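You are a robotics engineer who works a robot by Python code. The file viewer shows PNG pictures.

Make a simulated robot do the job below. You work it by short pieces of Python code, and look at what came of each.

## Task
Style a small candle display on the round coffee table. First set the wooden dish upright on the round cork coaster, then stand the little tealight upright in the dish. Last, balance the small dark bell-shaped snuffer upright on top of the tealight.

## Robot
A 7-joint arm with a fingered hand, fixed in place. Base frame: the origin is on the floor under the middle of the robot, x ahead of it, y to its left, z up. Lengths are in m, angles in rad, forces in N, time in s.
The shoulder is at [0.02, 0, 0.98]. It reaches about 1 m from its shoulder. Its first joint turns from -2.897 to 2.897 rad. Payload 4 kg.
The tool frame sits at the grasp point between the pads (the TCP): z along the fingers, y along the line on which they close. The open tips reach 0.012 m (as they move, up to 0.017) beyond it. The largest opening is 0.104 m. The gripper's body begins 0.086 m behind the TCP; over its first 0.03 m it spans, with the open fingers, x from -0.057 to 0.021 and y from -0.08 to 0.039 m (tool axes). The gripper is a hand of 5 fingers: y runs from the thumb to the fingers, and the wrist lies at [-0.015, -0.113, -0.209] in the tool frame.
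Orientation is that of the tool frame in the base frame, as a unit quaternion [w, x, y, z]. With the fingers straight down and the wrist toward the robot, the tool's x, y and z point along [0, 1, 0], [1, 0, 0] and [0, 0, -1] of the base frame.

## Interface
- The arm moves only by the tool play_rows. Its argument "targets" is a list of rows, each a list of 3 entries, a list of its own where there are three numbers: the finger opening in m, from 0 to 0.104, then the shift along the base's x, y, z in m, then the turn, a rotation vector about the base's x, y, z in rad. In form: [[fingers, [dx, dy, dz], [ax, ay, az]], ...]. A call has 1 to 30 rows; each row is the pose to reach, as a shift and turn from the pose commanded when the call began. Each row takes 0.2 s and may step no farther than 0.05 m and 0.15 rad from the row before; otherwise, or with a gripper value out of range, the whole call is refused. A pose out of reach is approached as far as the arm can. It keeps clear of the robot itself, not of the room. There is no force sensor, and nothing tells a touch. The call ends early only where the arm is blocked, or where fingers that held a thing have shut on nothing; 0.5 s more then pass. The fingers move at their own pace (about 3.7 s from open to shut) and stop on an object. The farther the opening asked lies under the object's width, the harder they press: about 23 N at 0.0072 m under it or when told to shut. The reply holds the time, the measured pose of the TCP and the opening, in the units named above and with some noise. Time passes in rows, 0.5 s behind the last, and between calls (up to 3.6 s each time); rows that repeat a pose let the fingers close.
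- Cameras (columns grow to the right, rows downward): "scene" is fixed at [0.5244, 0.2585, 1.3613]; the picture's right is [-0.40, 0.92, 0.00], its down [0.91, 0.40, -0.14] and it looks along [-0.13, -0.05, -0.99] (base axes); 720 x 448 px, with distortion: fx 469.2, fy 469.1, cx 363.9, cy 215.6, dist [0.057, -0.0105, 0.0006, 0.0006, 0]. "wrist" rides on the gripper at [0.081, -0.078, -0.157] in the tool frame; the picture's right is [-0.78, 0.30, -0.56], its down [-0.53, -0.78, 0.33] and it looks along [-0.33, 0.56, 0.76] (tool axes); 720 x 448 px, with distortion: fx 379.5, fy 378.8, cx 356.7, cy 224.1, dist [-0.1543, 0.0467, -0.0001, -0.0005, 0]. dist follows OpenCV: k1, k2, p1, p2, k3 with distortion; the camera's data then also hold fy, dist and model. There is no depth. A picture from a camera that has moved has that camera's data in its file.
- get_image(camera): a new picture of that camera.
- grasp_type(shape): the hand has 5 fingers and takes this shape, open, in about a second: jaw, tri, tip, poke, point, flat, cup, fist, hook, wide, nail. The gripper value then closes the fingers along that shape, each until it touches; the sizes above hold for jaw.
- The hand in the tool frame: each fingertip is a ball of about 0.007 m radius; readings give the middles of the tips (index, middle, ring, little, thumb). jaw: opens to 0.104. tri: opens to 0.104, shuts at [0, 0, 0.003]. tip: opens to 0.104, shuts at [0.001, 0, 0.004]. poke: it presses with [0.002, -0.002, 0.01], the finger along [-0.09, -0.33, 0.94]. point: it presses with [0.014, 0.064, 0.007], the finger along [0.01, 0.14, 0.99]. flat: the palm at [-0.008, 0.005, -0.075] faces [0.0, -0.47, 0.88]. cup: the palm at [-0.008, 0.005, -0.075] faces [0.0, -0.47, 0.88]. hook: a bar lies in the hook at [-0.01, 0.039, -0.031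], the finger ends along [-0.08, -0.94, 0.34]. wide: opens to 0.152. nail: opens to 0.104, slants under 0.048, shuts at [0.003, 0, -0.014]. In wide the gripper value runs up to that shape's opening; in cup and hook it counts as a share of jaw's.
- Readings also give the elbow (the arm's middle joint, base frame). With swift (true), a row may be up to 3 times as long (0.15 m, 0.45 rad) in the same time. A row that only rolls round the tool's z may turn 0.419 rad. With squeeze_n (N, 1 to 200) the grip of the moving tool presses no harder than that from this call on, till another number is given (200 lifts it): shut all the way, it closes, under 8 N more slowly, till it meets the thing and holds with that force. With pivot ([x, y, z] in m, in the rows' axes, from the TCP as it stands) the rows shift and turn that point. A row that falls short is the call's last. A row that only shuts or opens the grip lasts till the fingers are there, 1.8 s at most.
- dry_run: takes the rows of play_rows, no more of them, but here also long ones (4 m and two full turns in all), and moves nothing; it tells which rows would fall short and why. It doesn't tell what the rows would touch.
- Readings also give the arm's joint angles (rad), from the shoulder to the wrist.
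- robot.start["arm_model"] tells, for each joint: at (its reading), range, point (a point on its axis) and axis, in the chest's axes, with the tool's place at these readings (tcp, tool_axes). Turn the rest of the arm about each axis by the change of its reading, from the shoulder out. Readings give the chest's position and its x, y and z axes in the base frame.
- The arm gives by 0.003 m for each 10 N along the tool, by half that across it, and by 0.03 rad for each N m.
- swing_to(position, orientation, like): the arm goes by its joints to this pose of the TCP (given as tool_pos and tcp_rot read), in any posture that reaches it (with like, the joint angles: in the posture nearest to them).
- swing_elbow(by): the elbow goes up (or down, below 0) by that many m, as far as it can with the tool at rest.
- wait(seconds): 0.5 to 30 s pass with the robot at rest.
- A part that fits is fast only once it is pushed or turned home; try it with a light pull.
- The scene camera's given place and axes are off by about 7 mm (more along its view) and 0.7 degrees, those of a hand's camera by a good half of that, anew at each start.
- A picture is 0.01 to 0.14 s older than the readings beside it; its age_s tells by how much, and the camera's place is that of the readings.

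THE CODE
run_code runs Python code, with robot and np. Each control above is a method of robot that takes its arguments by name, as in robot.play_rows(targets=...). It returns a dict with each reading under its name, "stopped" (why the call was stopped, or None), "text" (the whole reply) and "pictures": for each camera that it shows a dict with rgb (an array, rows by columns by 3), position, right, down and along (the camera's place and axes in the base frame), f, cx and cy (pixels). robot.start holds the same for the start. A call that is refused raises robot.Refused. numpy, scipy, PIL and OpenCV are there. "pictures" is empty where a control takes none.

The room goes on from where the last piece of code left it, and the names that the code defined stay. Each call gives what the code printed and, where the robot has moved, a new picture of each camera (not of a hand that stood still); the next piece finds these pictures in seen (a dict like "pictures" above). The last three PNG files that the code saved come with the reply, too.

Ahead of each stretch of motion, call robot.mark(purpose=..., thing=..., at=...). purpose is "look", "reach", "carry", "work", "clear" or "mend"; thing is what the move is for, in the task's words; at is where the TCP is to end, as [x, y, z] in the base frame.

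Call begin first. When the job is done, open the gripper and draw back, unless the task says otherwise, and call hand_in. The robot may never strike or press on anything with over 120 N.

Request:
begin()

```text
The code runs in /workdir/runs/start0.
time: 0.0
tool_pos: [0.5074, -0.0164, 0.7074]
tcp_rot: [0.0, 0.707, 0.707, -0.001]
opening: 0.1036
shape: jaw
fingertips: [[0.0055, 0.0575, 0.0024], [-0.0108, 0.0589, 0.0043], [-0.0284, 0.0593, 0.0001], [-0.0431, 0.0571, -0.0187], [-0.0006, -0.0591, 0.0022]]
joint angles: [0.143, 0.691, 0.068, 2.094, -0.072, -0.286, -0.03]
elbow: [0.2617, -0.0348, 1.2727]
chest position: [-0.0009, 0.0007, 0.9796]
chest axes: [[1.0, 0.0, 0.0], [0.0, 1.0, 0.0], [0.0, 0.0, 1.0]]
at 0 s; pictures: scene, wrist
```

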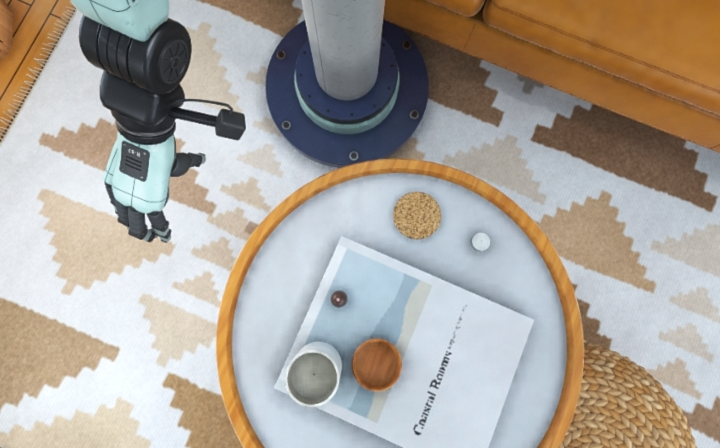

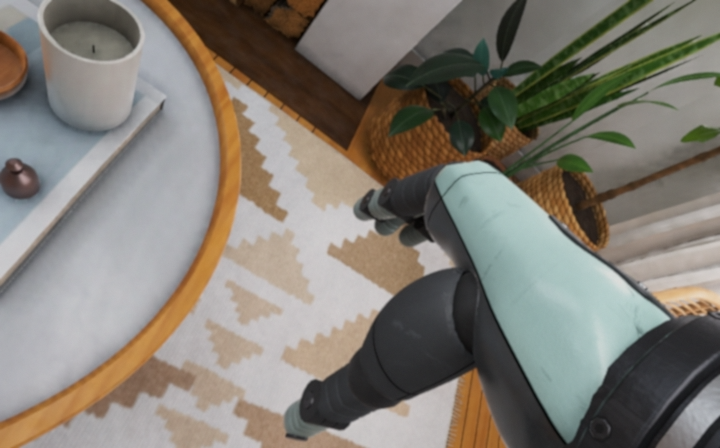

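```python
import cv2, json
from PIL import Image
S=robot.start
print(S.keys())
for k,v in S.items():
    if k not in('pictures',): print(k, v)
for c,p in S['pictures'].items():
    print(c,{k:v for k,v in p.items() if k!='rgb'})
def crop(p,box,name,s=5):
    im=Image.fromarray(p['rgb'] if isinstance(p,dict) else p).crop(box)
    im=im.resize((im.width*s,im.height*s),Image.BICUBIC); im.save(name)
crop(S['pictures']['scene'],(270,270,430,420),'a.png',6)
crop(S['pictures']['scene'],(380,175,510,270),'b.png',7)
crop(S['pictures']['wrist'],(0,0,200,230),'c.png',4)
```

```text
dict_keys(['stopped', 'text', 'time', 'tool_pos', 'tcp_rot', 'opening', 'shape', 'fingertips', 'joint angles', 'elbow', 'chest position', 'chest axes', 'pictures', 'arm_model'])
stopped None
text time: 0.0
tool_pos: [0.5074, -0.0164, 0.7074]
tcp_rot: [0.0, 0.707, 0.707, -0.001]
opening: 0.1036
shape: jaw
fingertips: [[0.0055, 0.0575, 0.0024], [-0.0108, 0.0589, 0.0043], [-0.0284, 0.0593, 0.0001], [-0.0431, 0.0571, -0.0187], [-0.0006, -0.0591, 0.0022]]
joint angles: [0.143, 0.691, 0.068, 2.094, -0.072, -0.286, -0.03]
elbow: [0.2617, -0.0348, 1.2727]
chest position: [-0.0009, 0.0007, 0.9796]
chest axes: [[1.0, 0.0, 0.0], [0.0, 1.0, 0.0], [0.0, 0.0, 1.0]]
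time 0.0
tool_pos [0.5074, -0.0164, 0.7074]
tcp_rot [0.0, 0.707, 0.707, -0.001]
opening 0.1036
shape jaw
fingertips [[0.0055, 0.0575, 0.0024], [-0.0108, 0.0589, 0.0043], [-0.0284, 0.0593, 0.0001], [-0.0431, 0.0571, -0.0187], [-0.0006, -0.0591, 0.0022]]
joint angles [0.143, 0.691, 0.068, 2.094, -0.072, -0.286, -0.03]
elbow [0.2617, -0.0348, 1.2727]
chest position [-0.0009, 0.0007, 0.9796]
chest axes [[1.0, 0.0, 0.0], [0.0, 1.0, 0.0], [0.0, 0.0, 1.0]]
arm_model {'at': [0.14347, 0.69132, 0.06807, 2.0944, -0.07121, -0.28641, -0.03054], 'range': [[-2.86234, 2.86234], [-1.46608, 2.05949], [-2.56563, 2.56563], [0.03491, 2.6529], [-2.86234, 2.86234], [-2.00713, 2.00713], [-3.00197, 3.00197]], 'point': [[0.02, 0.0, -0.19], [0.02, 0.0, 0.0], [0.0919, -0.0104, 0.0878], [0.2598, -0.0346, 0.2928], [0.3025, -0.0336, 0.179], [0.3935, -0.0314, -0.0629], [0.4356, -0.0314, -0.1188]], 'axis': [[0.0, 0.0, -1.0], [0.143, 0.9897, 0.0], [0.6309, -0.0912, 0.7705], [0.0909, 0.9949, 0.0433], [0.3519, 0.0086, -0.936], [0.0244, 0.9995, 0.0184], [0.6018, 0.0, -0.7986]], 'slides': [False, False, False, False, False, False, False], 'tcp': [0.5069, -0.0164, -0.2721], 'tool_axes': [[0.0, 1.0, 0.0], [1.0, 0.0, 0.0], [0.0, 0.0, -1.0]]}
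scene {'position': array([0.5244, 0.2585, 1.3613]), 'right': array([-0.4008,  0.9162,  0.    ]), 'down': array([ 0.9076,  0.397 , -0.1366]), 'along': array([-0.1251, -0.0547, -0.9906]), 'f': 469.2, 'cx': 363.9, 'cy': 215.6, 'fy': 469.1, 'dist': array([ 0.057 , -0.0105,  0.0006,  0.0006,  0.    ]), 'model': 'radial', 'age_s': 0.034}
wrist {'position': array([0.4289, 0.0662, 0.8655]), 'right': array([ 0.2949, -0.7766,  0.5567]), 'down': array([-0.7778, -0.5335, -0.3322]), 'along': array([ 0.555 , -0.335 , -0.7614]), 'f': 379.5, 'cx': 356.7, 'cy': 224.1, 'fy': 378.8, 'dist': array([-1.543e-01,  4.670e-02, -1.000e-04, -5.000e-04,  0.000e+00]), 'model': 'radial', 'age_s': 0.024}
at 0 s; pictures: a.png, b.png, c.png
```

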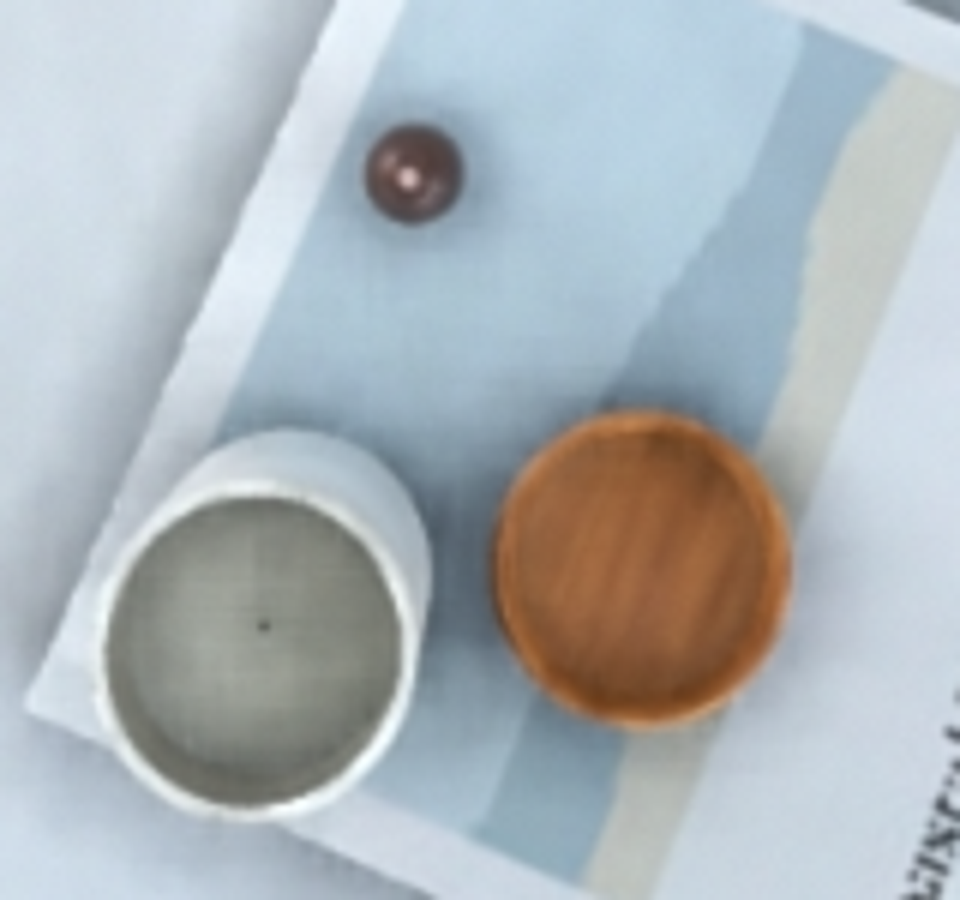

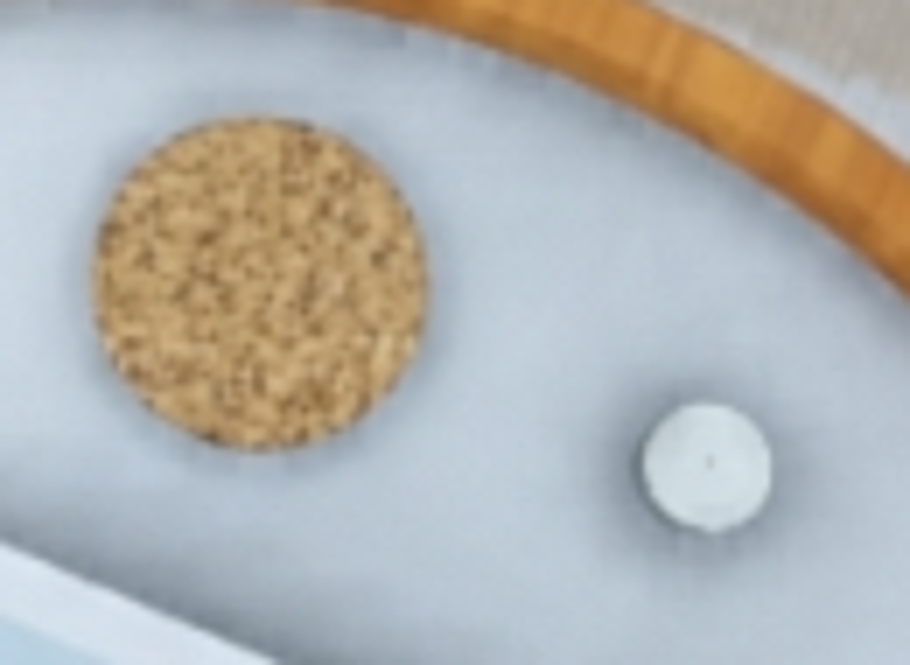

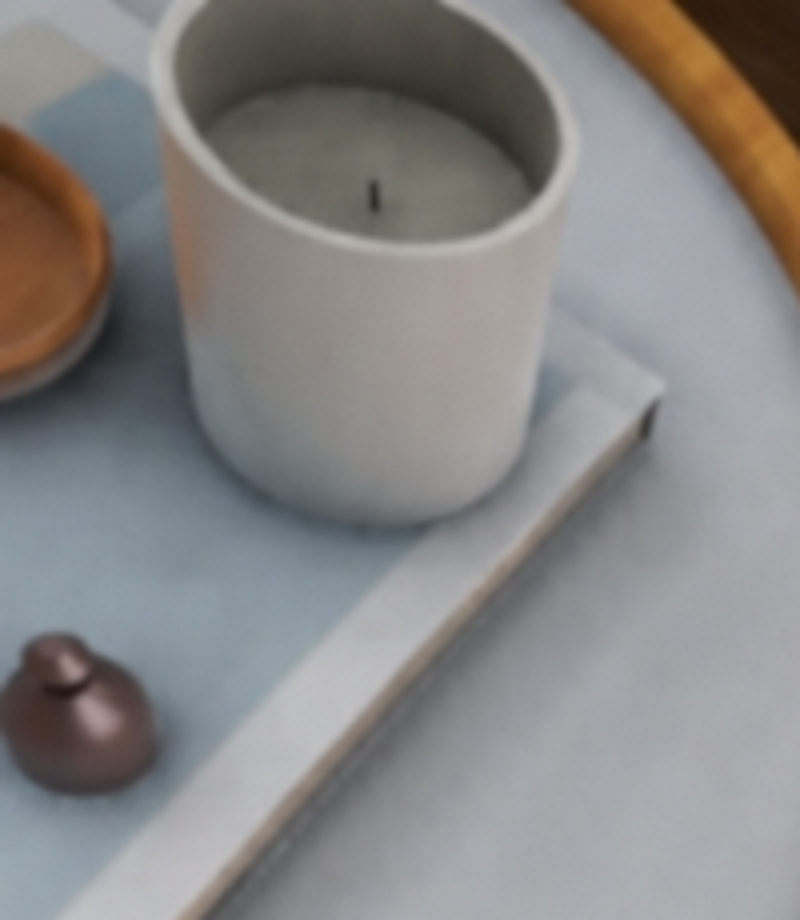

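```python
from scipy.spatial.transform import Rotation as Rot
from scipy.optimize import least_squares
def Kmat(p): return np.array([[p['f'],0,p['cx']],[0,p['fy'],p['cy']],[0,0,1.]])
def Rc(p):
    M=np.stack([p['right'],p['down'],p['along']],1)
    u,s,vt=np.linalg.svd(M); return u@vt
def ray(p,uv):
    uv=np.asarray(uv,float).reshape(-1,1,2)
    n=cv2.undistortPointsIter(uv,Kmat(p),np.array(p['dist'],float),None,None,(3,100,1e-10)).reshape(-1,2)
    d=np.c_[n,np.ones(len(n))]@Rc(p).T
    return d/np.linalg.norm(d,axis=1,keepdims=True)
def proj(p,X):
    X=np.asarray(X,float).reshape(-1,3)
    c=(X-p['position'])@Rc(p)
    return cv2.projectPoints(c,np.zeros(3),np.zeros(3),Kmat(p),np.array(p['dist'],float))[0].reshape(-1,2)
def onz(p,uv,z):
    d=ray(p,uv); t=(z-p['position'][2])/d[:,2]
    return p['position']+d*t[:,None]
def tri(obs):
    A=np.zeros((3,3));b=np.zeros(3)
    for p,uv in obs:
        d=ray(p,uv)[0];M=np.eye(3)-np.outer(d,d);A+=M;b+=M@p['position']
    X=np.linalg.solve(A,b)
    return X,[float(np.linalg.norm(np.cross(X-p['position'],ray(p,uv)[0]))) for p,uv in obs]
def avg(cam,n=6):
    ps=[robot.get_image(camera=cam)['pictures'][cam] for i in range(n)]
    q=dict(ps[-1])
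    q['rgb']=np.mean([p['rgb'].astype(float) for p in ps],0).round().astype(np.uint8)
    for k in('position','right','down','along'): q[k]=np.mean([p[k] for p in ps],0)
    return q
np.set_printoptions(precision=4,suppress=True)
s0=avg('scene');w0=avg('wrist')
print(w0['position'])
print('corner',tri([(s0,(274.2,387.4)),(w0,(166,96.6))]))
print('wick',tri([(s0,(313.5,373.9)),(w0,(93,48))]))
print('knob',tri([(s0,(338,299.3)),(w0,(13.8,165))]))
crop(s0,(200,140,600,448),'a.png',3)
crop(w0,(0,0,360,448),'b.png',3)
```

```text
[0.4289 0.0662 0.8655]
corner (array([0.7749, 0.1904, 0.3983]), [0.012908388007581895, 0.012908388007582003])
wick (array([0.6988, 0.2505, 0.5025]), [0.01215689126185953, 0.012156891261859313])
knob (array([0.5649, 0.234 , 0.4628]), [0.012819316281662618, 0.012819316281662607])
at 0 s; pictures: a.png, b.png
```

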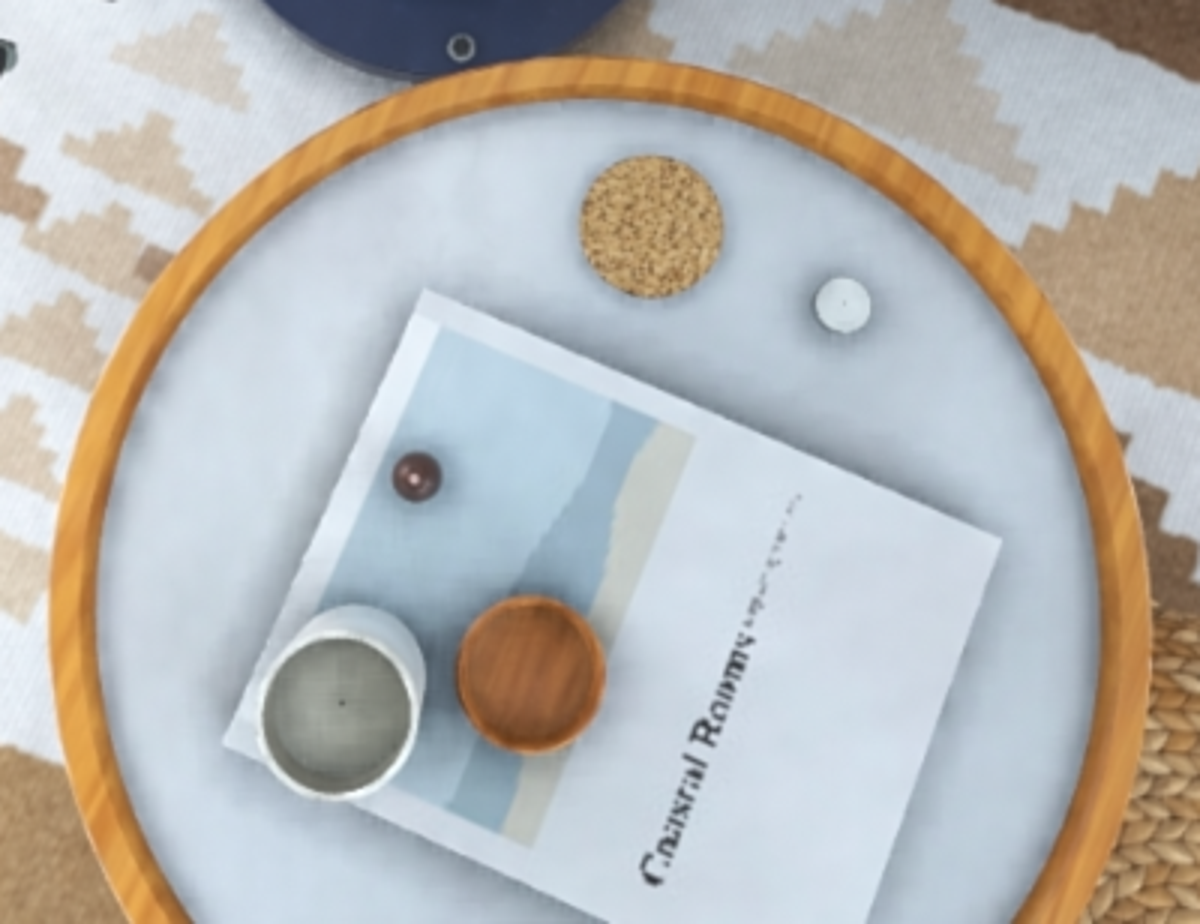

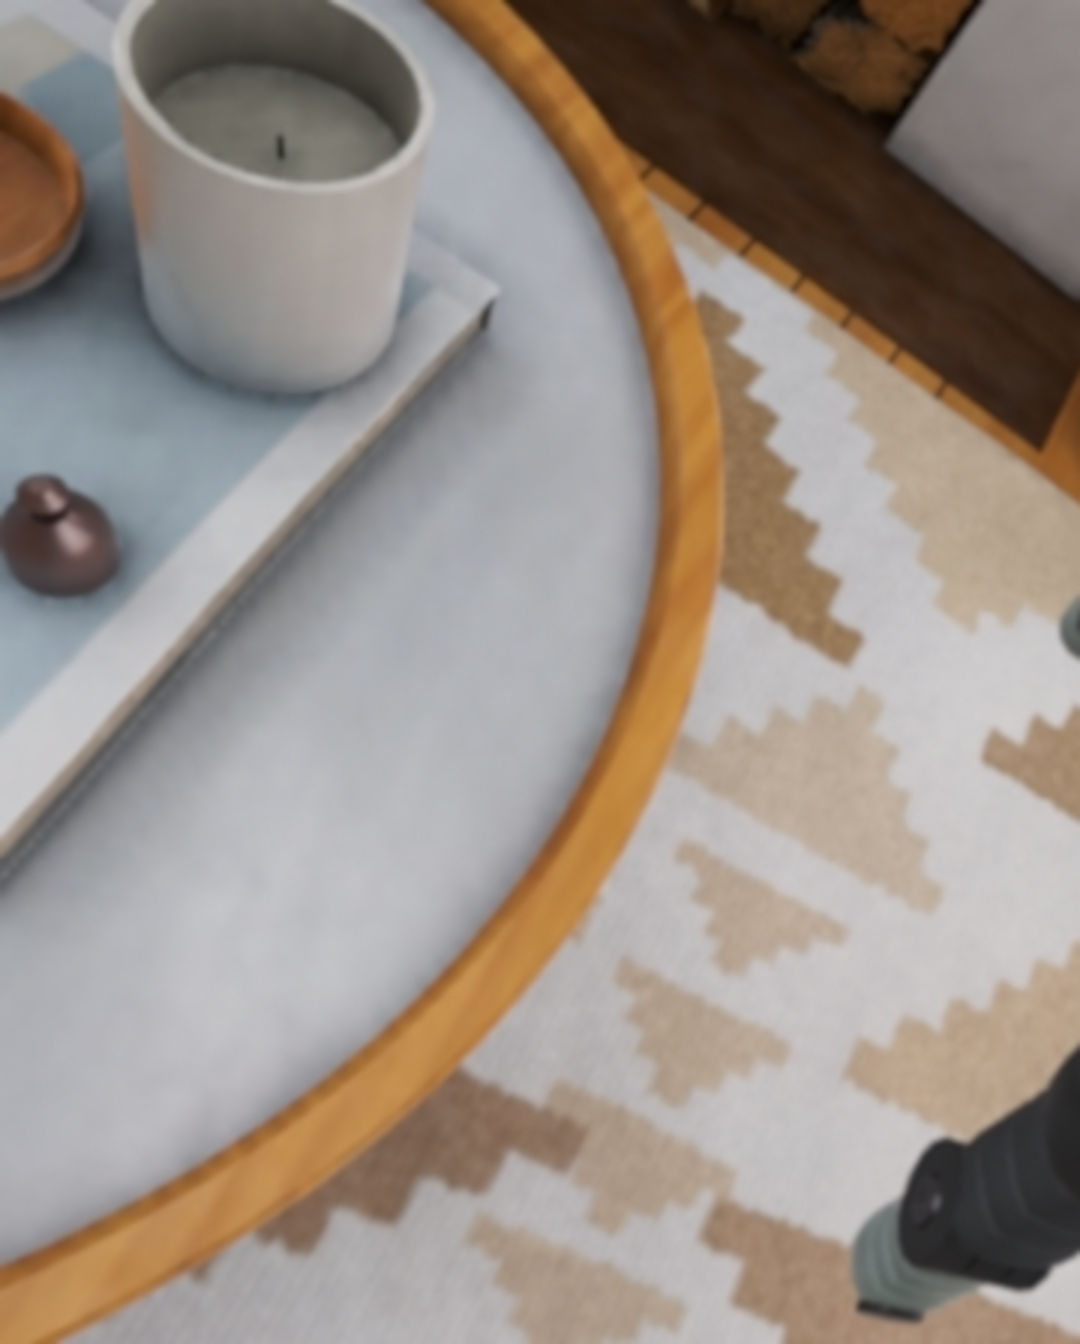

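```python
def Rq(q): return Rot.from_quat([q[1],q[2],q[3],q[0]]).as_matrix()
def draw(p,pts,box,name,s=6,cols=None,uv=None):
    im=np.array(Image.fromarray(p['rgb']).crop(box).resize(((box[2]-box[0])*s,(box[3]-box[1])*s),Image.BICUBIC))
    U=proj(p,pts) if uv is None else np.array(uv)
    for i,u in enumerate(U):
        c=(int((u[0]+.5-box[0])*s),int((u[1]+.5-box[1])*s))
        if abs(c[0])<1e4 and abs(c[1])<1e4: cv2.circle(im,c,2,(255,0,0),-1)
    Image.fromarray(im).save(name)
R0=Rq(S['tcp_rot']);P0=np.array(S['tool_pos'])
tips=P0+np.array(S['fingertips'])@R0.T
print(proj(s0,tips),proj(w0,tips))
draw(s0,tips,(90,110,260,260),'a.png',6)
draw(w0,tips,(260,160,480,448),'b.png',4)
a=np.linspace(0,2*np.pi,100)
circ=lambda c,r,n=100: np.c_[c[0]+r*np.cos(np.linspace(0,2*np.pi,n,endpoint=False)),c[1]+r*np.sin(np.linspace(0,2*np.pi,n,endpoint=False)),np.full(n,c[2])]
draw(s0,np.r_[circ((0,0,0.02),.24),[[0,0,0.02]]],(250,0,450,180),'c.png',5)
```

```text
[[175.3404 229.5799]
 [164.8348 226.0071]
 [151.9111 220.9045]
 [136.4886 213.3933]
 [208.5628 153.4358]] [[374.6579 204.9803]
 [393.7529 219.0971]
 [419.2215 231.5217]
 [457.3707 237.2895]
 [313.8521 411.0756]]
at 0 s; pictures: a.png, b.png, c.png
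```

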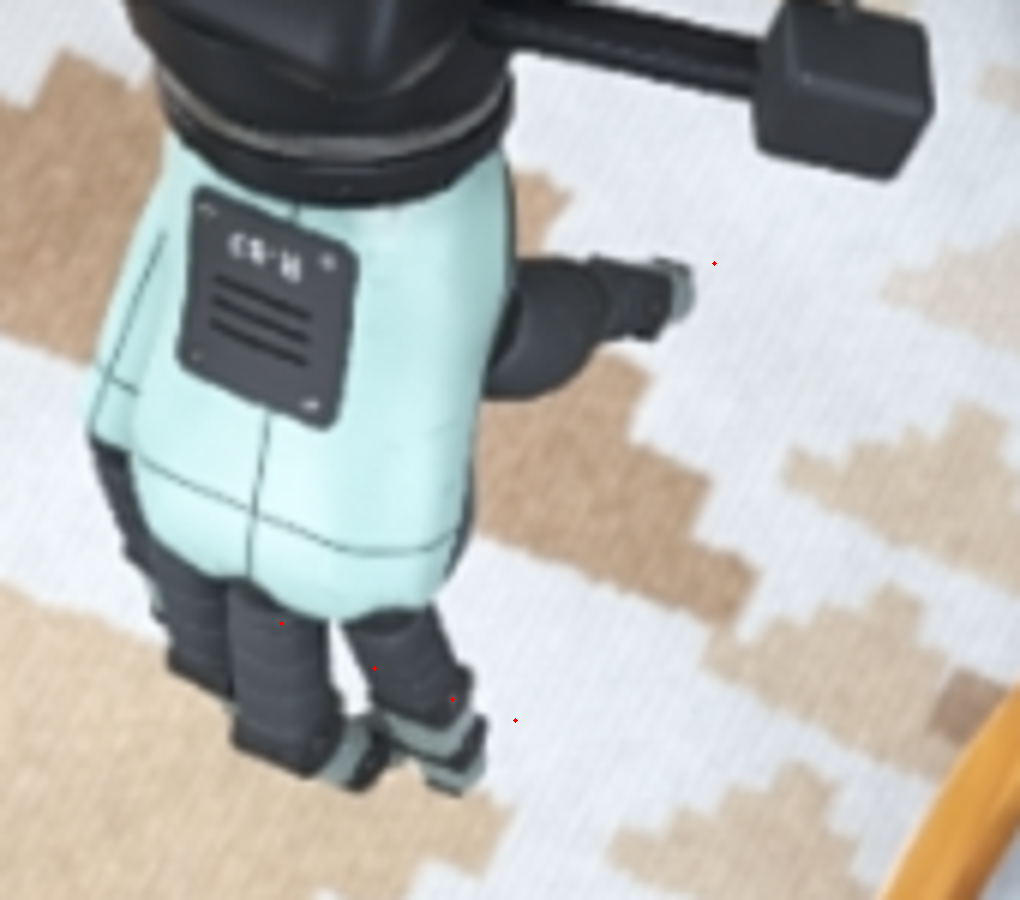

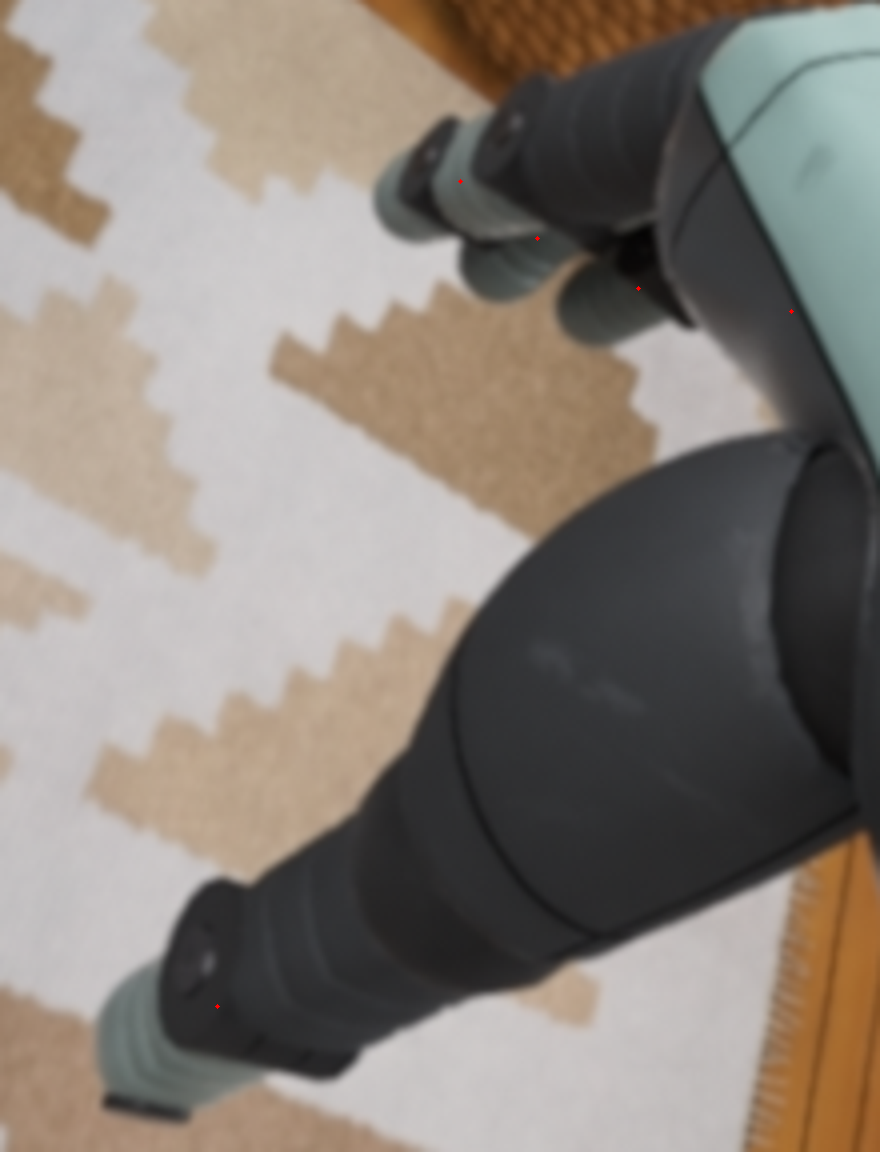

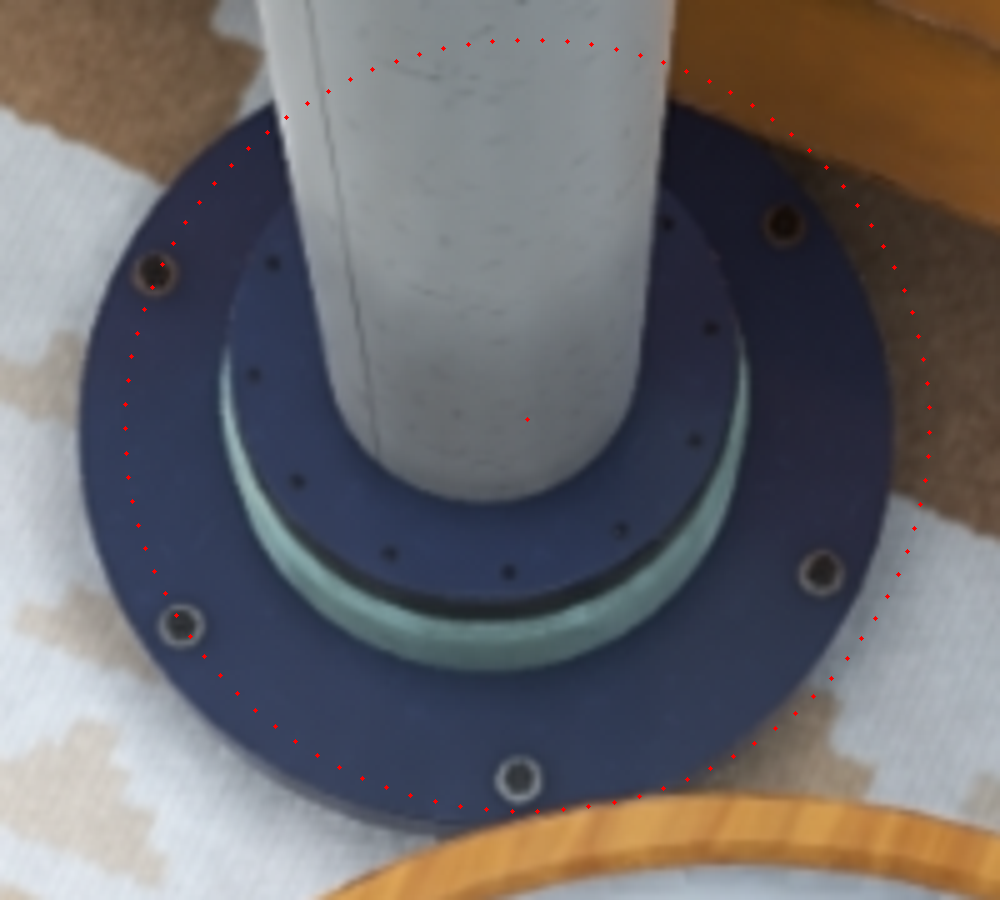

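```python
def ortho(p,x0,x1,y0,y1,z,res):
    xs=np.arange(x1,x0,-res);ys=np.arange(y1,y0,-res)
    X,Y=np.meshgrid(xs,ys,indexing='ij')
    P=np.c_[X.ravel(),Y.ravel(),np.full(X.size,z)]
    c=(P-p['position'])@Rc(p)
    x=c[:,0]/c[:,2];y=c[:,1]/c[:,2];r2=x*x+y*y;k1,k2,p1,p2,_=p['dist']
    g=1+k1*r2+k2*r2*r2
    u=p['f']*(x*g+2*p1*x*y+p2*(r2+2*x*x))+p['cx'];v=p['fy']*(y*g+p1*(r2+2*y*y)+2*p2*x*y)+p['cy']
    u[c[:,2]<=0]=-10
    return cv2.remap(p['rgb'],u.reshape(X.shape).astype('f4'),v.reshape(X.shape).astype('f4'),cv2.INTER_CUBIC),X,Y
A,X,Y=ortho(s0,0.2,1.4,-0.7,0.3,0.008,0.002)
B,_,_=ortho(w0,0.2,1.4,-0.7,0.3,0.008,0.002)
Image.fromarray(np.hstack([A,B])).resize((1500,900),Image.BICUBIC).save('a.png')
bol=np.array([[155,273],[181,626],[519,778],[821,572],[784,225]])/5+[250,0]-.5
for z in (0.02,0.03,0.04):
    Q=onz(s0,bol,z)
    r=least_squares(lambda c:np.hypot(Q[:,0]-c[0],Q[:,1]-c[1])-c[2],[0,0,.2]);print(z,r.x,r.fun,np.degrees(np.arctan2(Q[:,1]-r.x[1],Q[:,0]-r.x[0])))
crop(w0,(340,170,440,260),'b.png',10)
crop(w0,(270,370,350,448),'c.png',10)
```

```text
0.02 [ 0.0121 -0.0224  0.2191] [ 0.0005 -0.0003 -0.0004  0.0009 -0.0007] [-91.5084 -31.3144  29.1105  88.776  148.2291]
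0.03 [ 0.016  -0.0203  0.2174] [ 0.0005 -0.0003 -0.0004  0.0009 -0.0007] [-91.5084 -31.3144  29.1105  88.776  148.2291]
0.04 [ 0.0198 -0.0182  0.2158] [ 0.0005 -0.0003 -0.0004  0.0009 -0.0007] [-91.5084 -31.3144  29.1105  88.776  148.2291]
at 0 s; pictures: a.png, b.png, c.png
```

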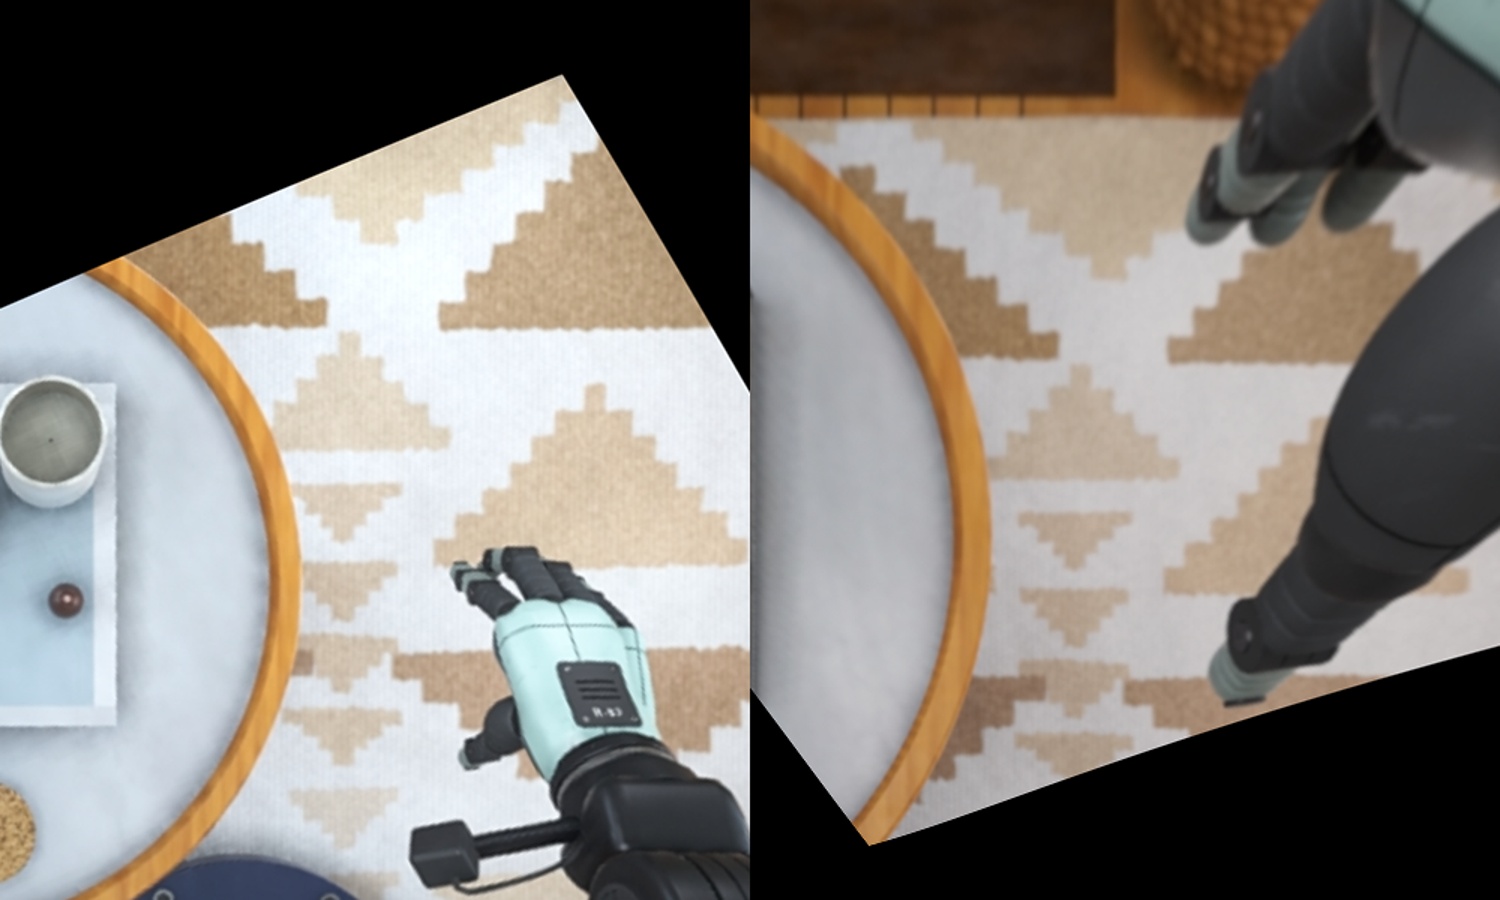

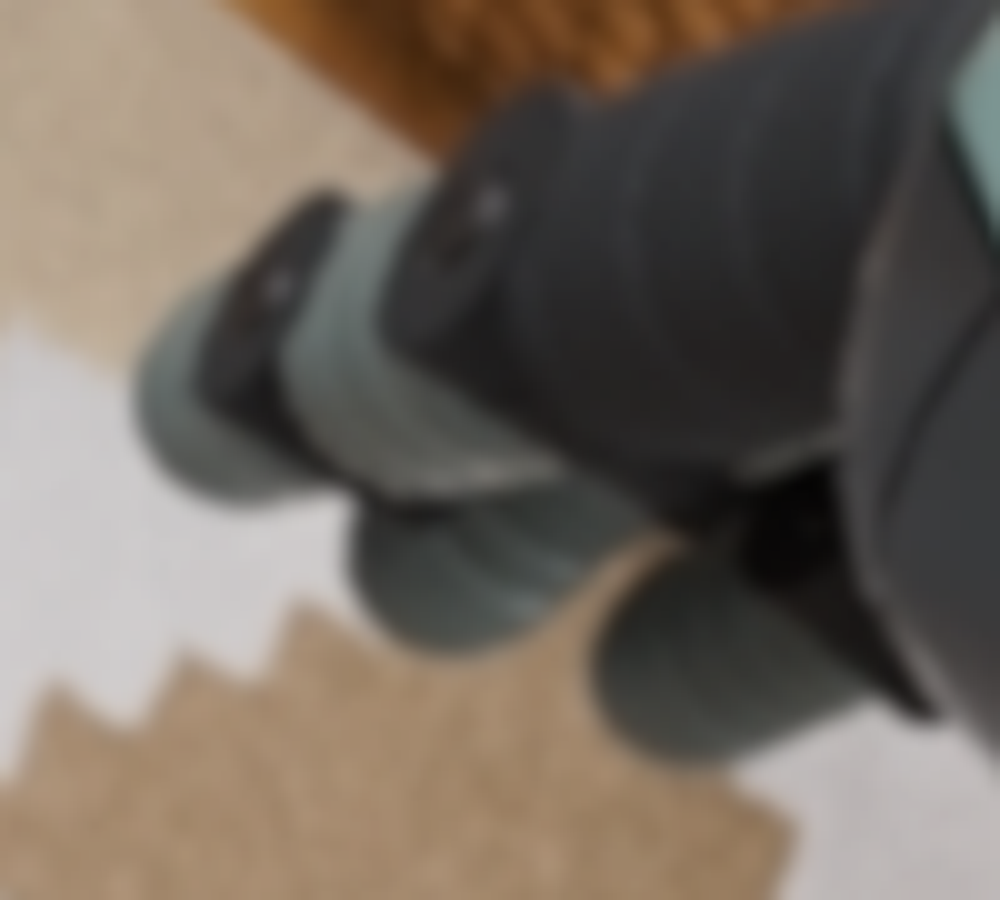

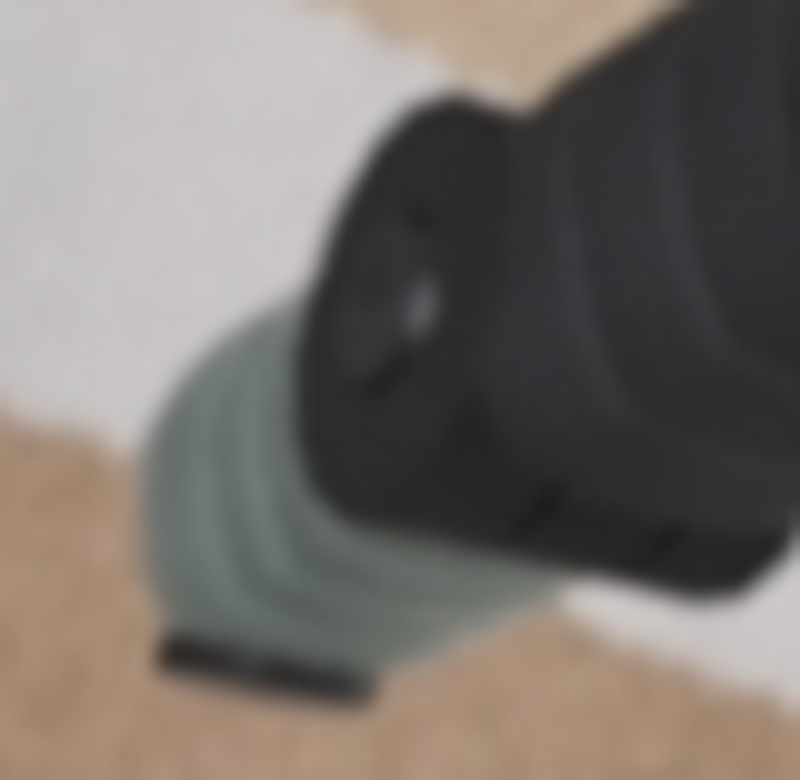

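```python
ga=cv2.GaussianBlur((A[...,2].astype('f4')/(A.astype('f4').sum(2)+1)),(0,0),1.2);gb=cv2.GaussianBlur((B[...,2].astype('f4')/(B.astype('f4').sum(2)+1)),(0,0),0.8)
cands=np.array([(380,235),(320,312),(450,315),(350,345),(440,438),(390,492),(345,530),(388,570),(345,610),(290,280),(490,255),(405,660),(390,718),(335,205),(425,205),(305,395),(395,395),(490,500),(530,445)])/1.5
rug=[]
for c in cands:
    x,y=np.round(c).astype(int);h=14
    T=ga[y-h:y+h+1,x-h:x+h+1];ex,ey=x-13,y+20;m=9
    Wd=gb[ey-h-m:ey+h+m+1,ex-h-m:ex+h+m+1]
    r=cv2.matchTemplate(Wd,T,cv2.TM_CCOEFF_NORMED);j,i=np.unravel_index(r.argmax(),r.shape)
    if 0<i<2*m and 0<j<2*m and r.max()>0.9:
        di=.5*(r[j,i-1]-r[j,i+1])/(r[j,i-1]-2*r[j,i]+r[j,i+1]);dj=.5*(r[j-1,i]-r[j+1,i])/(r[j-1,i]-2*r[j,i]+r[j+1,i])
        bx,by=ex+i-m+di,ey+j-m+dj
        Pa=[1.4-.002*y,.3-.002*x,.008];Pb=[1.4-.002*by,.3-.002*bx,.008]
        rug.append((proj(s0,Pa)[0],proj(w0,Pb)[0]));print(c,r.max().round(3),bx-x,by-y)
def corr(p,d):
    # d: shift (3) and turn (3) in the camera's own axes
    q=dict(p);R=Rc(p);q['position']=p['position']+R@d[:3];R2=R@Rot.from_rotvec(d[3:6]).as_matrix()
    q['right'],q['down'],q['along']=R2.T;return q
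tipw=np.array([(363.8,209.2),(385.1,224.7),(409.2,235.9),(299,421)])
tips_w=tips[[0,1,2,4]]
tips_s=np.array([(90+672/6-.5,110+292/6-.5),(90+455/6-.5,110+762/6-.5)]);tips_sP=tips[[4,0]]
pairs=[((274.2,387.4),(166,96.6)),((313.5,373.9),(93,47)),((337.7,299.3),(13.6,165.5))]
def res(x):
    s=corr(s0,x[:6]);w=corr(w0,x[6:12]);zr,bx,bz,br=x[12:16]
    r=[x[:3]/[.007,.007,.01],x[3:6]/.012,x[6:9]/.004,x[9:12]/.007,[(zr-.008)/.004,(bx-.01)/.012,(bz-.03)/.012]]
    r.append((proj(w,tips_w)-tipw).ravel()/1.5)
    r.append((proj(s,tips_sP)-tips_s).ravel()/2)
    Pa=onz(s,[a for a,b in rug],zr); r.append((proj(w,Pa)-[b for a,b in rug]).ravel()/.5)
    an=np.radians([-90,-30,30,90,150]);r.append((proj(s,np.c_[bx+br*np.cos(an),br*np.sin(an),np.full(5,bz)])-bol).ravel()/.4)
    for a,b in pairs:
        X,_=tri([(s,a),(w,b)]);r.append((proj(s,X)[0]-a)/.5);r.append((proj(w,X)[0]-b)/.7)
    return np.concatenate(r)
o=least_squares(res,np.r_[np.zeros(12),.008,.01,.03,.217],x_scale=.01)
print(o.x,o.cost);print(np.sqrt(np.diag(np.linalg.inv(o.jac.T@o.jac))));print(o.fun)
cs,cw=o.x[:6],o.x[6:12]
s=corr(s0,cs);w=corr(w0,cw)
for a,b in pairs: print(tri([(s,a),(w,b)]))
```

```text
[253.3333 156.6667] 0.994 -13.329033076763153 23.973576558753848
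[213.3333 208.    ] 0.995 -12.247467041015625 21.818704172968864
[300. 210.] 0.991 -14.333733469247818 22.626619458198547
[233.3333 230.    ] 0.992 -12.674858331680298 21.54777878522873
[293.3333 292.    ] 0.998 -13.992115625180304 20.247426331043243
[260. 328.] 0.997 -12.996527777751908 19.17873914539814
[230.     353.3333] 0.997 -12.226284697651863 18.395527780056
[258.6667 380.    ] 0.997 -12.586568295955658 18.245689243078232
[230.     406.6667] 0.996 -11.90587417781353 17.44142520427704
[193.3333 186.6667] 0.998 -11.761008352041245 22.80286069214344
[326.6667 170.    ] 0.995 -15.273944199085236 24.535981327295303
[270. 440.] 0.994 -12.525789231061935 17.186370715498924
[223.3333 136.6667] 0.996 -12.512028217315674 24.23082348704338
[283.3333 136.6667] 0.993 -14.194912657141685 24.89494837075472
[203.3333 263.3333] 0.997 -11.74448013305664 20.347689777612686
[263.3333 263.3333] 0.999 -13.286557227373123 21.191167891025543
[326.6667 333.3333] 0.996 -14.3448346555233 19.457496732473373
[353.3333 296.6667] 0.997 -15.209774062037468 20.5953586101532
[-0.0081 -0.0089  0.0043  0.0035  0.0256 -0.0145  0.0069  0.0007  0.0027
  0.0176 -0.0053 -0.0034  0.006   0.0042  0.0529  0.2134] 20.250961249320603
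[0.003  0.0035 0.0038 0.0041 0.0031 0.0021 0.0008 0.001  0.0013 0.004
 0.0032 0.0025 0.0038 0.005  0.0098 0.0018]
[-1.1571 -1.2686  0.4314  0.2947  2.1371 -1.2052  1.732   0.1685  0.6802
  2.5159 -0.7621 -0.4875 -0.4949 -0.4851  1.9103  0.8434  0.724  -0.2234
 -0.017   1.0298  0.9716 -0.5321 -0.9607 -0.4308  0.0203 -0.0016 -0.6397
 -0.0769 -0.0263 -0.0148  0.3267 -0.1044 -0.1974  0.1246  0.0141  0.2833
  0.0392  0.1806  0.1143 -0.0123  0.3167 -0.0155 -0.1148 -0.3288  0.3406
  0.2428 -0.214  -0.0615 -0.6784 -0.1831  0.2914 -0.2305  0.1859 -0.2068
 -0.0743 -0.1363  0.0554  0.3429 -0.5029  0.0191 -0.1333  0.0191 -0.3871
 -0.9161  0.64    1.0906  0.551   1.6233  0.404   0.2881 -0.3524 -1.3836
 -0.8374 -0.5322  0.1511 -0.5619 -0.0045 -0.1817  0.0808 -0.2571  0.007
  0.2228 -0.1592  0.4386 -0.1214]
(array([0.7577, 0.1961, 0.4211]), [0.0005017071719738229, 0.0005017071719738077])
(array([0.6866, 0.2532, 0.5171]), [0.00016518357643600394, 0.00016518357643604547])
(array([0.558 , 0.2382, 0.4653]), [0.0002525363541839182, 0.00025253635418422154])
at 0 s; pictures: none, as the robot has not moved
```

```python
from scipy.ndimage import map_coordinates, gaussian_filter
def edges(p,c,r0,r1,n=48,angs=None):
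    im=p['rgb'].astype(float);out=[]
    for a in (np.linspace(0,2*np.pi,n,endpoint=False) if angs is None else angs):
        rs=np.arange(r0,r1,.1);u=c[0]+rs*np.cos(a);v=c[1]+rs*np.sin(a)
        prof=np.stack([map_coordinates(im[...,k],[v,u],order=1) for k in range(3)],1)
        g=np.linalg.norm(gaussian_filter(prof,(5,0),order=(1,0),mode='nearest'),axis=1);i=g.argmax();out.append((u[i],v[i]))
    return np.array(out)
def fitc(Q):
    r=least_squares(lambda c:np.hypot(Q[:,0]-c[0],Q[:,1]-c[1])-c[2],[*Q[:,:2].mean(0),.03],loss='soft_l1',f_scale=.0005);return r.x,np.std(r.fun)
E={'dish':edges(s0,(376.5,364.3),23.5,29),'coaster':edges(s0,(416.7,215),22,28),'tea':edges(s0,(480.7,241.2),7,12),'snuf':edges(s0,(338.5,298.4),6,11)}
for k,z in (('dish',.45),('coaster',.42),('tea',.435),('snuf',.44)): print(k,fitc(onz(s,E[k],z)))
print('book',onz(s,[(341.2,236),(533.5,319.8),(274.2,387.4)],.43))
jr=np.array([(95,650),(420,650),(255,480),(250,820)])/6+[270,270]-.5
print('jar',fitc(onz(s,jr,.54)))
jw=np.array([(113,45),(436,105),(310,193),(180,155),(400,35)])/3-.5
for z in(.52,.53,.54,.55):print(z,fitc(onz(w,jw,z)),fitc(onz(s,jr,z)))
dw=np.array([(0,92),(50,125),(83,190),(60,250),(0,285)])/3-.5
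for z in(.43,.44,.45,.46):
    c,_=fitc(onz(s,E['dish'],z));Q=onz(w,dw,z);print(z,c,np.hypot(*(Q[:,:2]-c[:2]).T))
```

```text
dish (array([0.6363, 0.3527, 0.0462]), np.float64(0.0009247876131625791))
coaster (array([0.3419, 0.313 , 0.0492]), np.float64(0.000976655429556008))
tea (array([0.3406, 0.4482, 0.0177]), np.float64(0.0002745827551900471))
snuf (array([0.5574, 0.2387, 0.0158]), np.float64(0.00017178420048175942))
book [[0.4449 0.1924 0.43  ]
 [0.4387 0.5994 0.43  ]
 [0.7551 0.197  0.43  ]]
jar (array([0.6878, 0.254 , 0.0448]), np.float64(3.558710909949014e-05))
0.52 (array([0.708 , 0.2678, 0.0491]), np.float64(0.0005466115057148103)) (array([0.6919, 0.2542, 0.0459]), np.float64(3.645695563016391e-05))
0.53 (array([0.7001, 0.2618, 0.0477]), np.float64(0.0005302125711384129)) (array([0.6899, 0.2541, 0.0454]), np.float64(3.602203239314297e-05))
0.54 (array([0.6921, 0.2558, 0.0462]), np.float64(0.0005138528344467814)) (array([0.6878, 0.254 , 0.0448]), np.float64(3.558710909949014e-05))
0.55 (array([0.6841, 0.2498, 0.0448]), np.float64(0.0004975343469059018)) (array([0.6857, 0.2539, 0.0443]), np.float64(3.515218606263364e-05))
0.43 [0.6389 0.3551 0.0472] [0.0589 0.0556 0.047  0.0408 0.0389]
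0.44 [0.6376 0.3539 0.0467] [0.0526 0.0511 0.0465 0.0443 0.0444]
0.45 [0.6363 0.3527 0.0462] [0.0468 0.0473 0.047  0.0484 0.0499]
0.46 [0.635  0.3516 0.0457] [0.0415 0.0444 0.0484 0.0528 0.0555]
at 0 s; pictures: none, as the robot has not moved
```

```python
from scipy.interpolate import PchipInterpolator, CubicSpline
RD=np.array([[0,1,0],[1,0,0],[0,0,-1.]]).T
def ori(yaw,roll=0,pitch=0):
    # roll>0 leans the hand's top toward tool +x; pitch>0 leans its top toward tool +y
    return Rot.from_euler('z',yaw,degrees=True).as_matrix()@Rot.from_euler('x',-roll,degrees=True).as_matrix()@Rot.from_euler('y',pitch,degrees=True).as_matrix()@RD
cmd={'p':np.array([0.5072,-0.0164,0.7077]),'R':RD.copy(),'g':0.104}
def plan(pts,R=None,g=None,v=0.2,wv=0.6,rspan=(0,1),gspan=(0,1),nmin=3,blend=0.04):
    P=[cmd['p']]+[np.array(p,float) for p in pts]
    D=[P[0]]
    for i in range(1,len(P)-1):
        a,b,c=P[i-1],P[i],P[i+1];la,lc=np.linalg.norm(a-b),np.linalg.norm(c-b)
        A_=b+(a-b)/la*min(blend,la*.5);C_=b+(c-b)/lc*min(blend,lc*.5)
        D+=[(1-t)**2*A_+2*t*(1-t)*b+t*t*C_ for t in np.linspace(0,1,20)]
    D=np.array(D+[P[-1]]);L=np.r_[0,np.cumsum(np.linalg.norm(np.diff(D,axis=0),axis=1)+1e-9)]
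    R=cmd['R'] if R is None else R;g=cmd['g'] if g is None else g
    rv=Rot.from_matrix(R@cmd['R'].T).as_rotvec()
    n=int(max(nmin,np.ceil(1.5*L[-1]/v/.2),np.ceil(1.5*np.linalg.norm(rv)/(rspan[1]-rspan[0])/wv/.2)))
    rows=[]
    for k in range(1,n+1):
        t=k/n;u=t*t*(3-2*t)
        p=np.array([np.interp(u*L[-1],L,D[:,j]) for j in range(3)])
        fr=np.clip((u-rspan[0])/(rspan[1]-rspan[0]),0,1);fg=np.clip((u-gspan[0])/(gspan[1]-gspan[0]),0,1)
        rows.append([float(cmd['g']+(g-cmd['g'])*fg),(p-cmd['p']).tolist(),(rv*fr).tolist()])
    return rows
def play(rows,**k):
    r=robot.play_rows(targets=rows,**k)
    cmd['p']=cmd['p']+rows[-1][1];cmd['R']=Rot.from_rotvec(rows[-1][2]).as_matrix()@cmd['R'];cmd['g']=rows[-1][0]
    print(r['text']);print('stopped',r['stopped'],'cmd',cmd['p'],'rot err',Rot.from_matrix(Rq(r['tcp_rot'])@cmd['R'].T).as_rotvec())
    return r
V={}
def snap(name,n=5):
    rs=[robot.get_image(camera='wrist') for i in range(n)]
    ps=[r['pictures']['wrist'] for r in rs];q=dict(ps[-1])
    q['rgb']=np.mean([p['rgb'].astype(float) for p in ps],0).round().astype(np.uint8)
    for k in('position','right','down','along'): q[k]=np.mean([p[k] for p in ps],0)
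    V[name]={'w':q,'s':avg('scene',n),'r':rs[-1],'cmd':dict(cmd)}
    return V[name]
V['0']={'w':w0,'s':s0,'r':S}
robot.mark(purpose='reach',thing='wooden dish',at=[0.637,0.353,0.443])
r=robot.grasp_type(shape='tri');print(r['text'])
rows=plan([[0.605,0.315,0.64]],ori(30,6),v=0.24)
print(robot.dry_run(targets=rows)['text'])
r=play(rows)
v=snap('1');v['r2']=r;print(v['r']['text'])
```

```text
time: 0.9
tool_pos: [0.5074, -0.0164, 0.7074]
tcp_rot: [0.0, 0.707, 0.707, -0.001]
opening: 0.102
shape: tri
fingertips: [[0.0085, 0.0583, 0.0033], [-0.0094, 0.0596, 0.0037], [-0.0245, -0.0063, -0.0536], [-0.037, -0.0076, -0.0557], [-0.0006, -0.0591, 0.0022]]
joint angles: [0.143, 0.691, 0.068, 2.094, -0.072, -0.286, -0.03]
elbow: [0.2617, -0.0348, 1.2727]
chest position: [-0.0009, 0.0007, 0.9796]
chest axes: [[1.0, 0.0, 0.0], [0.0, 1.0, 0.0], [0.0, 0.0, 1.0]]
every row is in reach
fingertips at the last pose, as now bent (base frame): [[0.651, 0.352, 0.636], [0.661, 0.336, 0.637], [0.608, 0.295, 0.695], [0.612, 0.284, 0.699], [0.554, 0.285, 0.638]]
time: 3.8
tool_pos: [0.6034, 0.314, 0.6395]
tcp_rot: [0.046, 0.498, 0.865, -0.027]
opening: 0.102
shape: tri
fingertips: [[0.0094, 0.0579, 0.0032], [-0.0094, 0.0596, 0.0037], [-0.0245, -0.0075, -0.0563], [-0.0376, -0.0079, -0.062], [-0.0004, -0.0593, 0.0018]]
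joint angles: [-0.578, 1.077, -0.112, 1.464, 0.148, -0.042, -0.154]
elbow: [0.2995, 0.1867, 1.161]
joints allow a turn about the tool's z of: [2.443, -2.269]
chest position: [-0.0009, 0.0007, 0.9796]
chest axes: [[1.0, 0.0, 0.0], [0.0, 1.0, 0.0], [0.0, 0.0, 1.0]]
stopped None cmd [0.605 0.315 0.64 ] rot err [-0.0022 -0.0003  0.0024]
taken
at 4 s; pictures: scene, wrist
```

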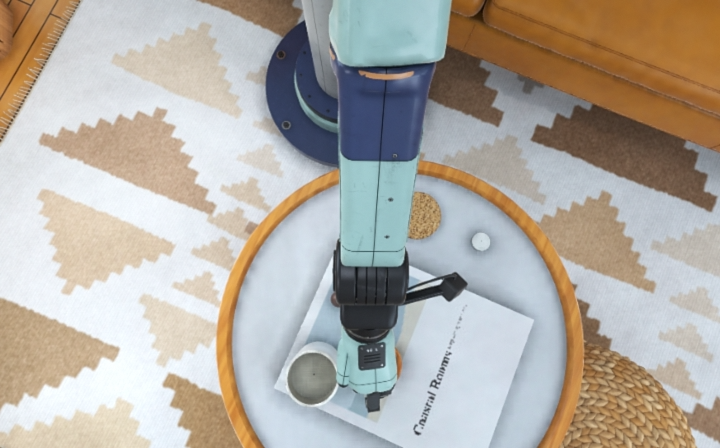

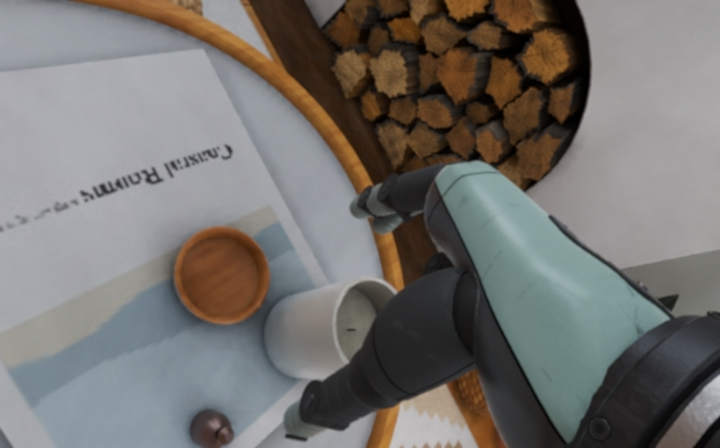

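```python
print(cmd['R'])
print(V['1']['r'].keys())
w1=V['1']['w'];print(w1['position'], (w1['position']-V['1']['r2']['tool_pos'])@cmd['R'], (w0['position']-P0)@R0)
crop(w1,(150,190,400,448),'a.png',4)
A,X,Y=ortho(corr(s0,cs),0.42,0.80,0.17,0.62,0.425,0.001)
B,_,_=ortho(corr(w1,cw),0.42,0.80,0.17,0.62,0.425,0.001)
C,_,_=ortho(corr(w0,cw),0.42,0.80,0.17,0.62,0.425,0.001)
Image.fromarray(np.vstack([np.hstack([A,B]),np.hstack([C,A//2+B//2])])).resize((1350,1140),Image.BICUBIC).save('b.png')
```

```text
[[-0.4973  0.866   0.0523]
 [ 0.8613  0.5    -0.0905]
 [-0.1045 -0.     -0.9945]]
dict_keys(['stopped', 'text', 'taken', 'pictures'])
[0.4878 0.36   0.7859] [ 0.0818 -0.0771 -0.1558] [ 0.0824 -0.0787 -0.1581]
at 4 s; pictures: a.png, b.png
```

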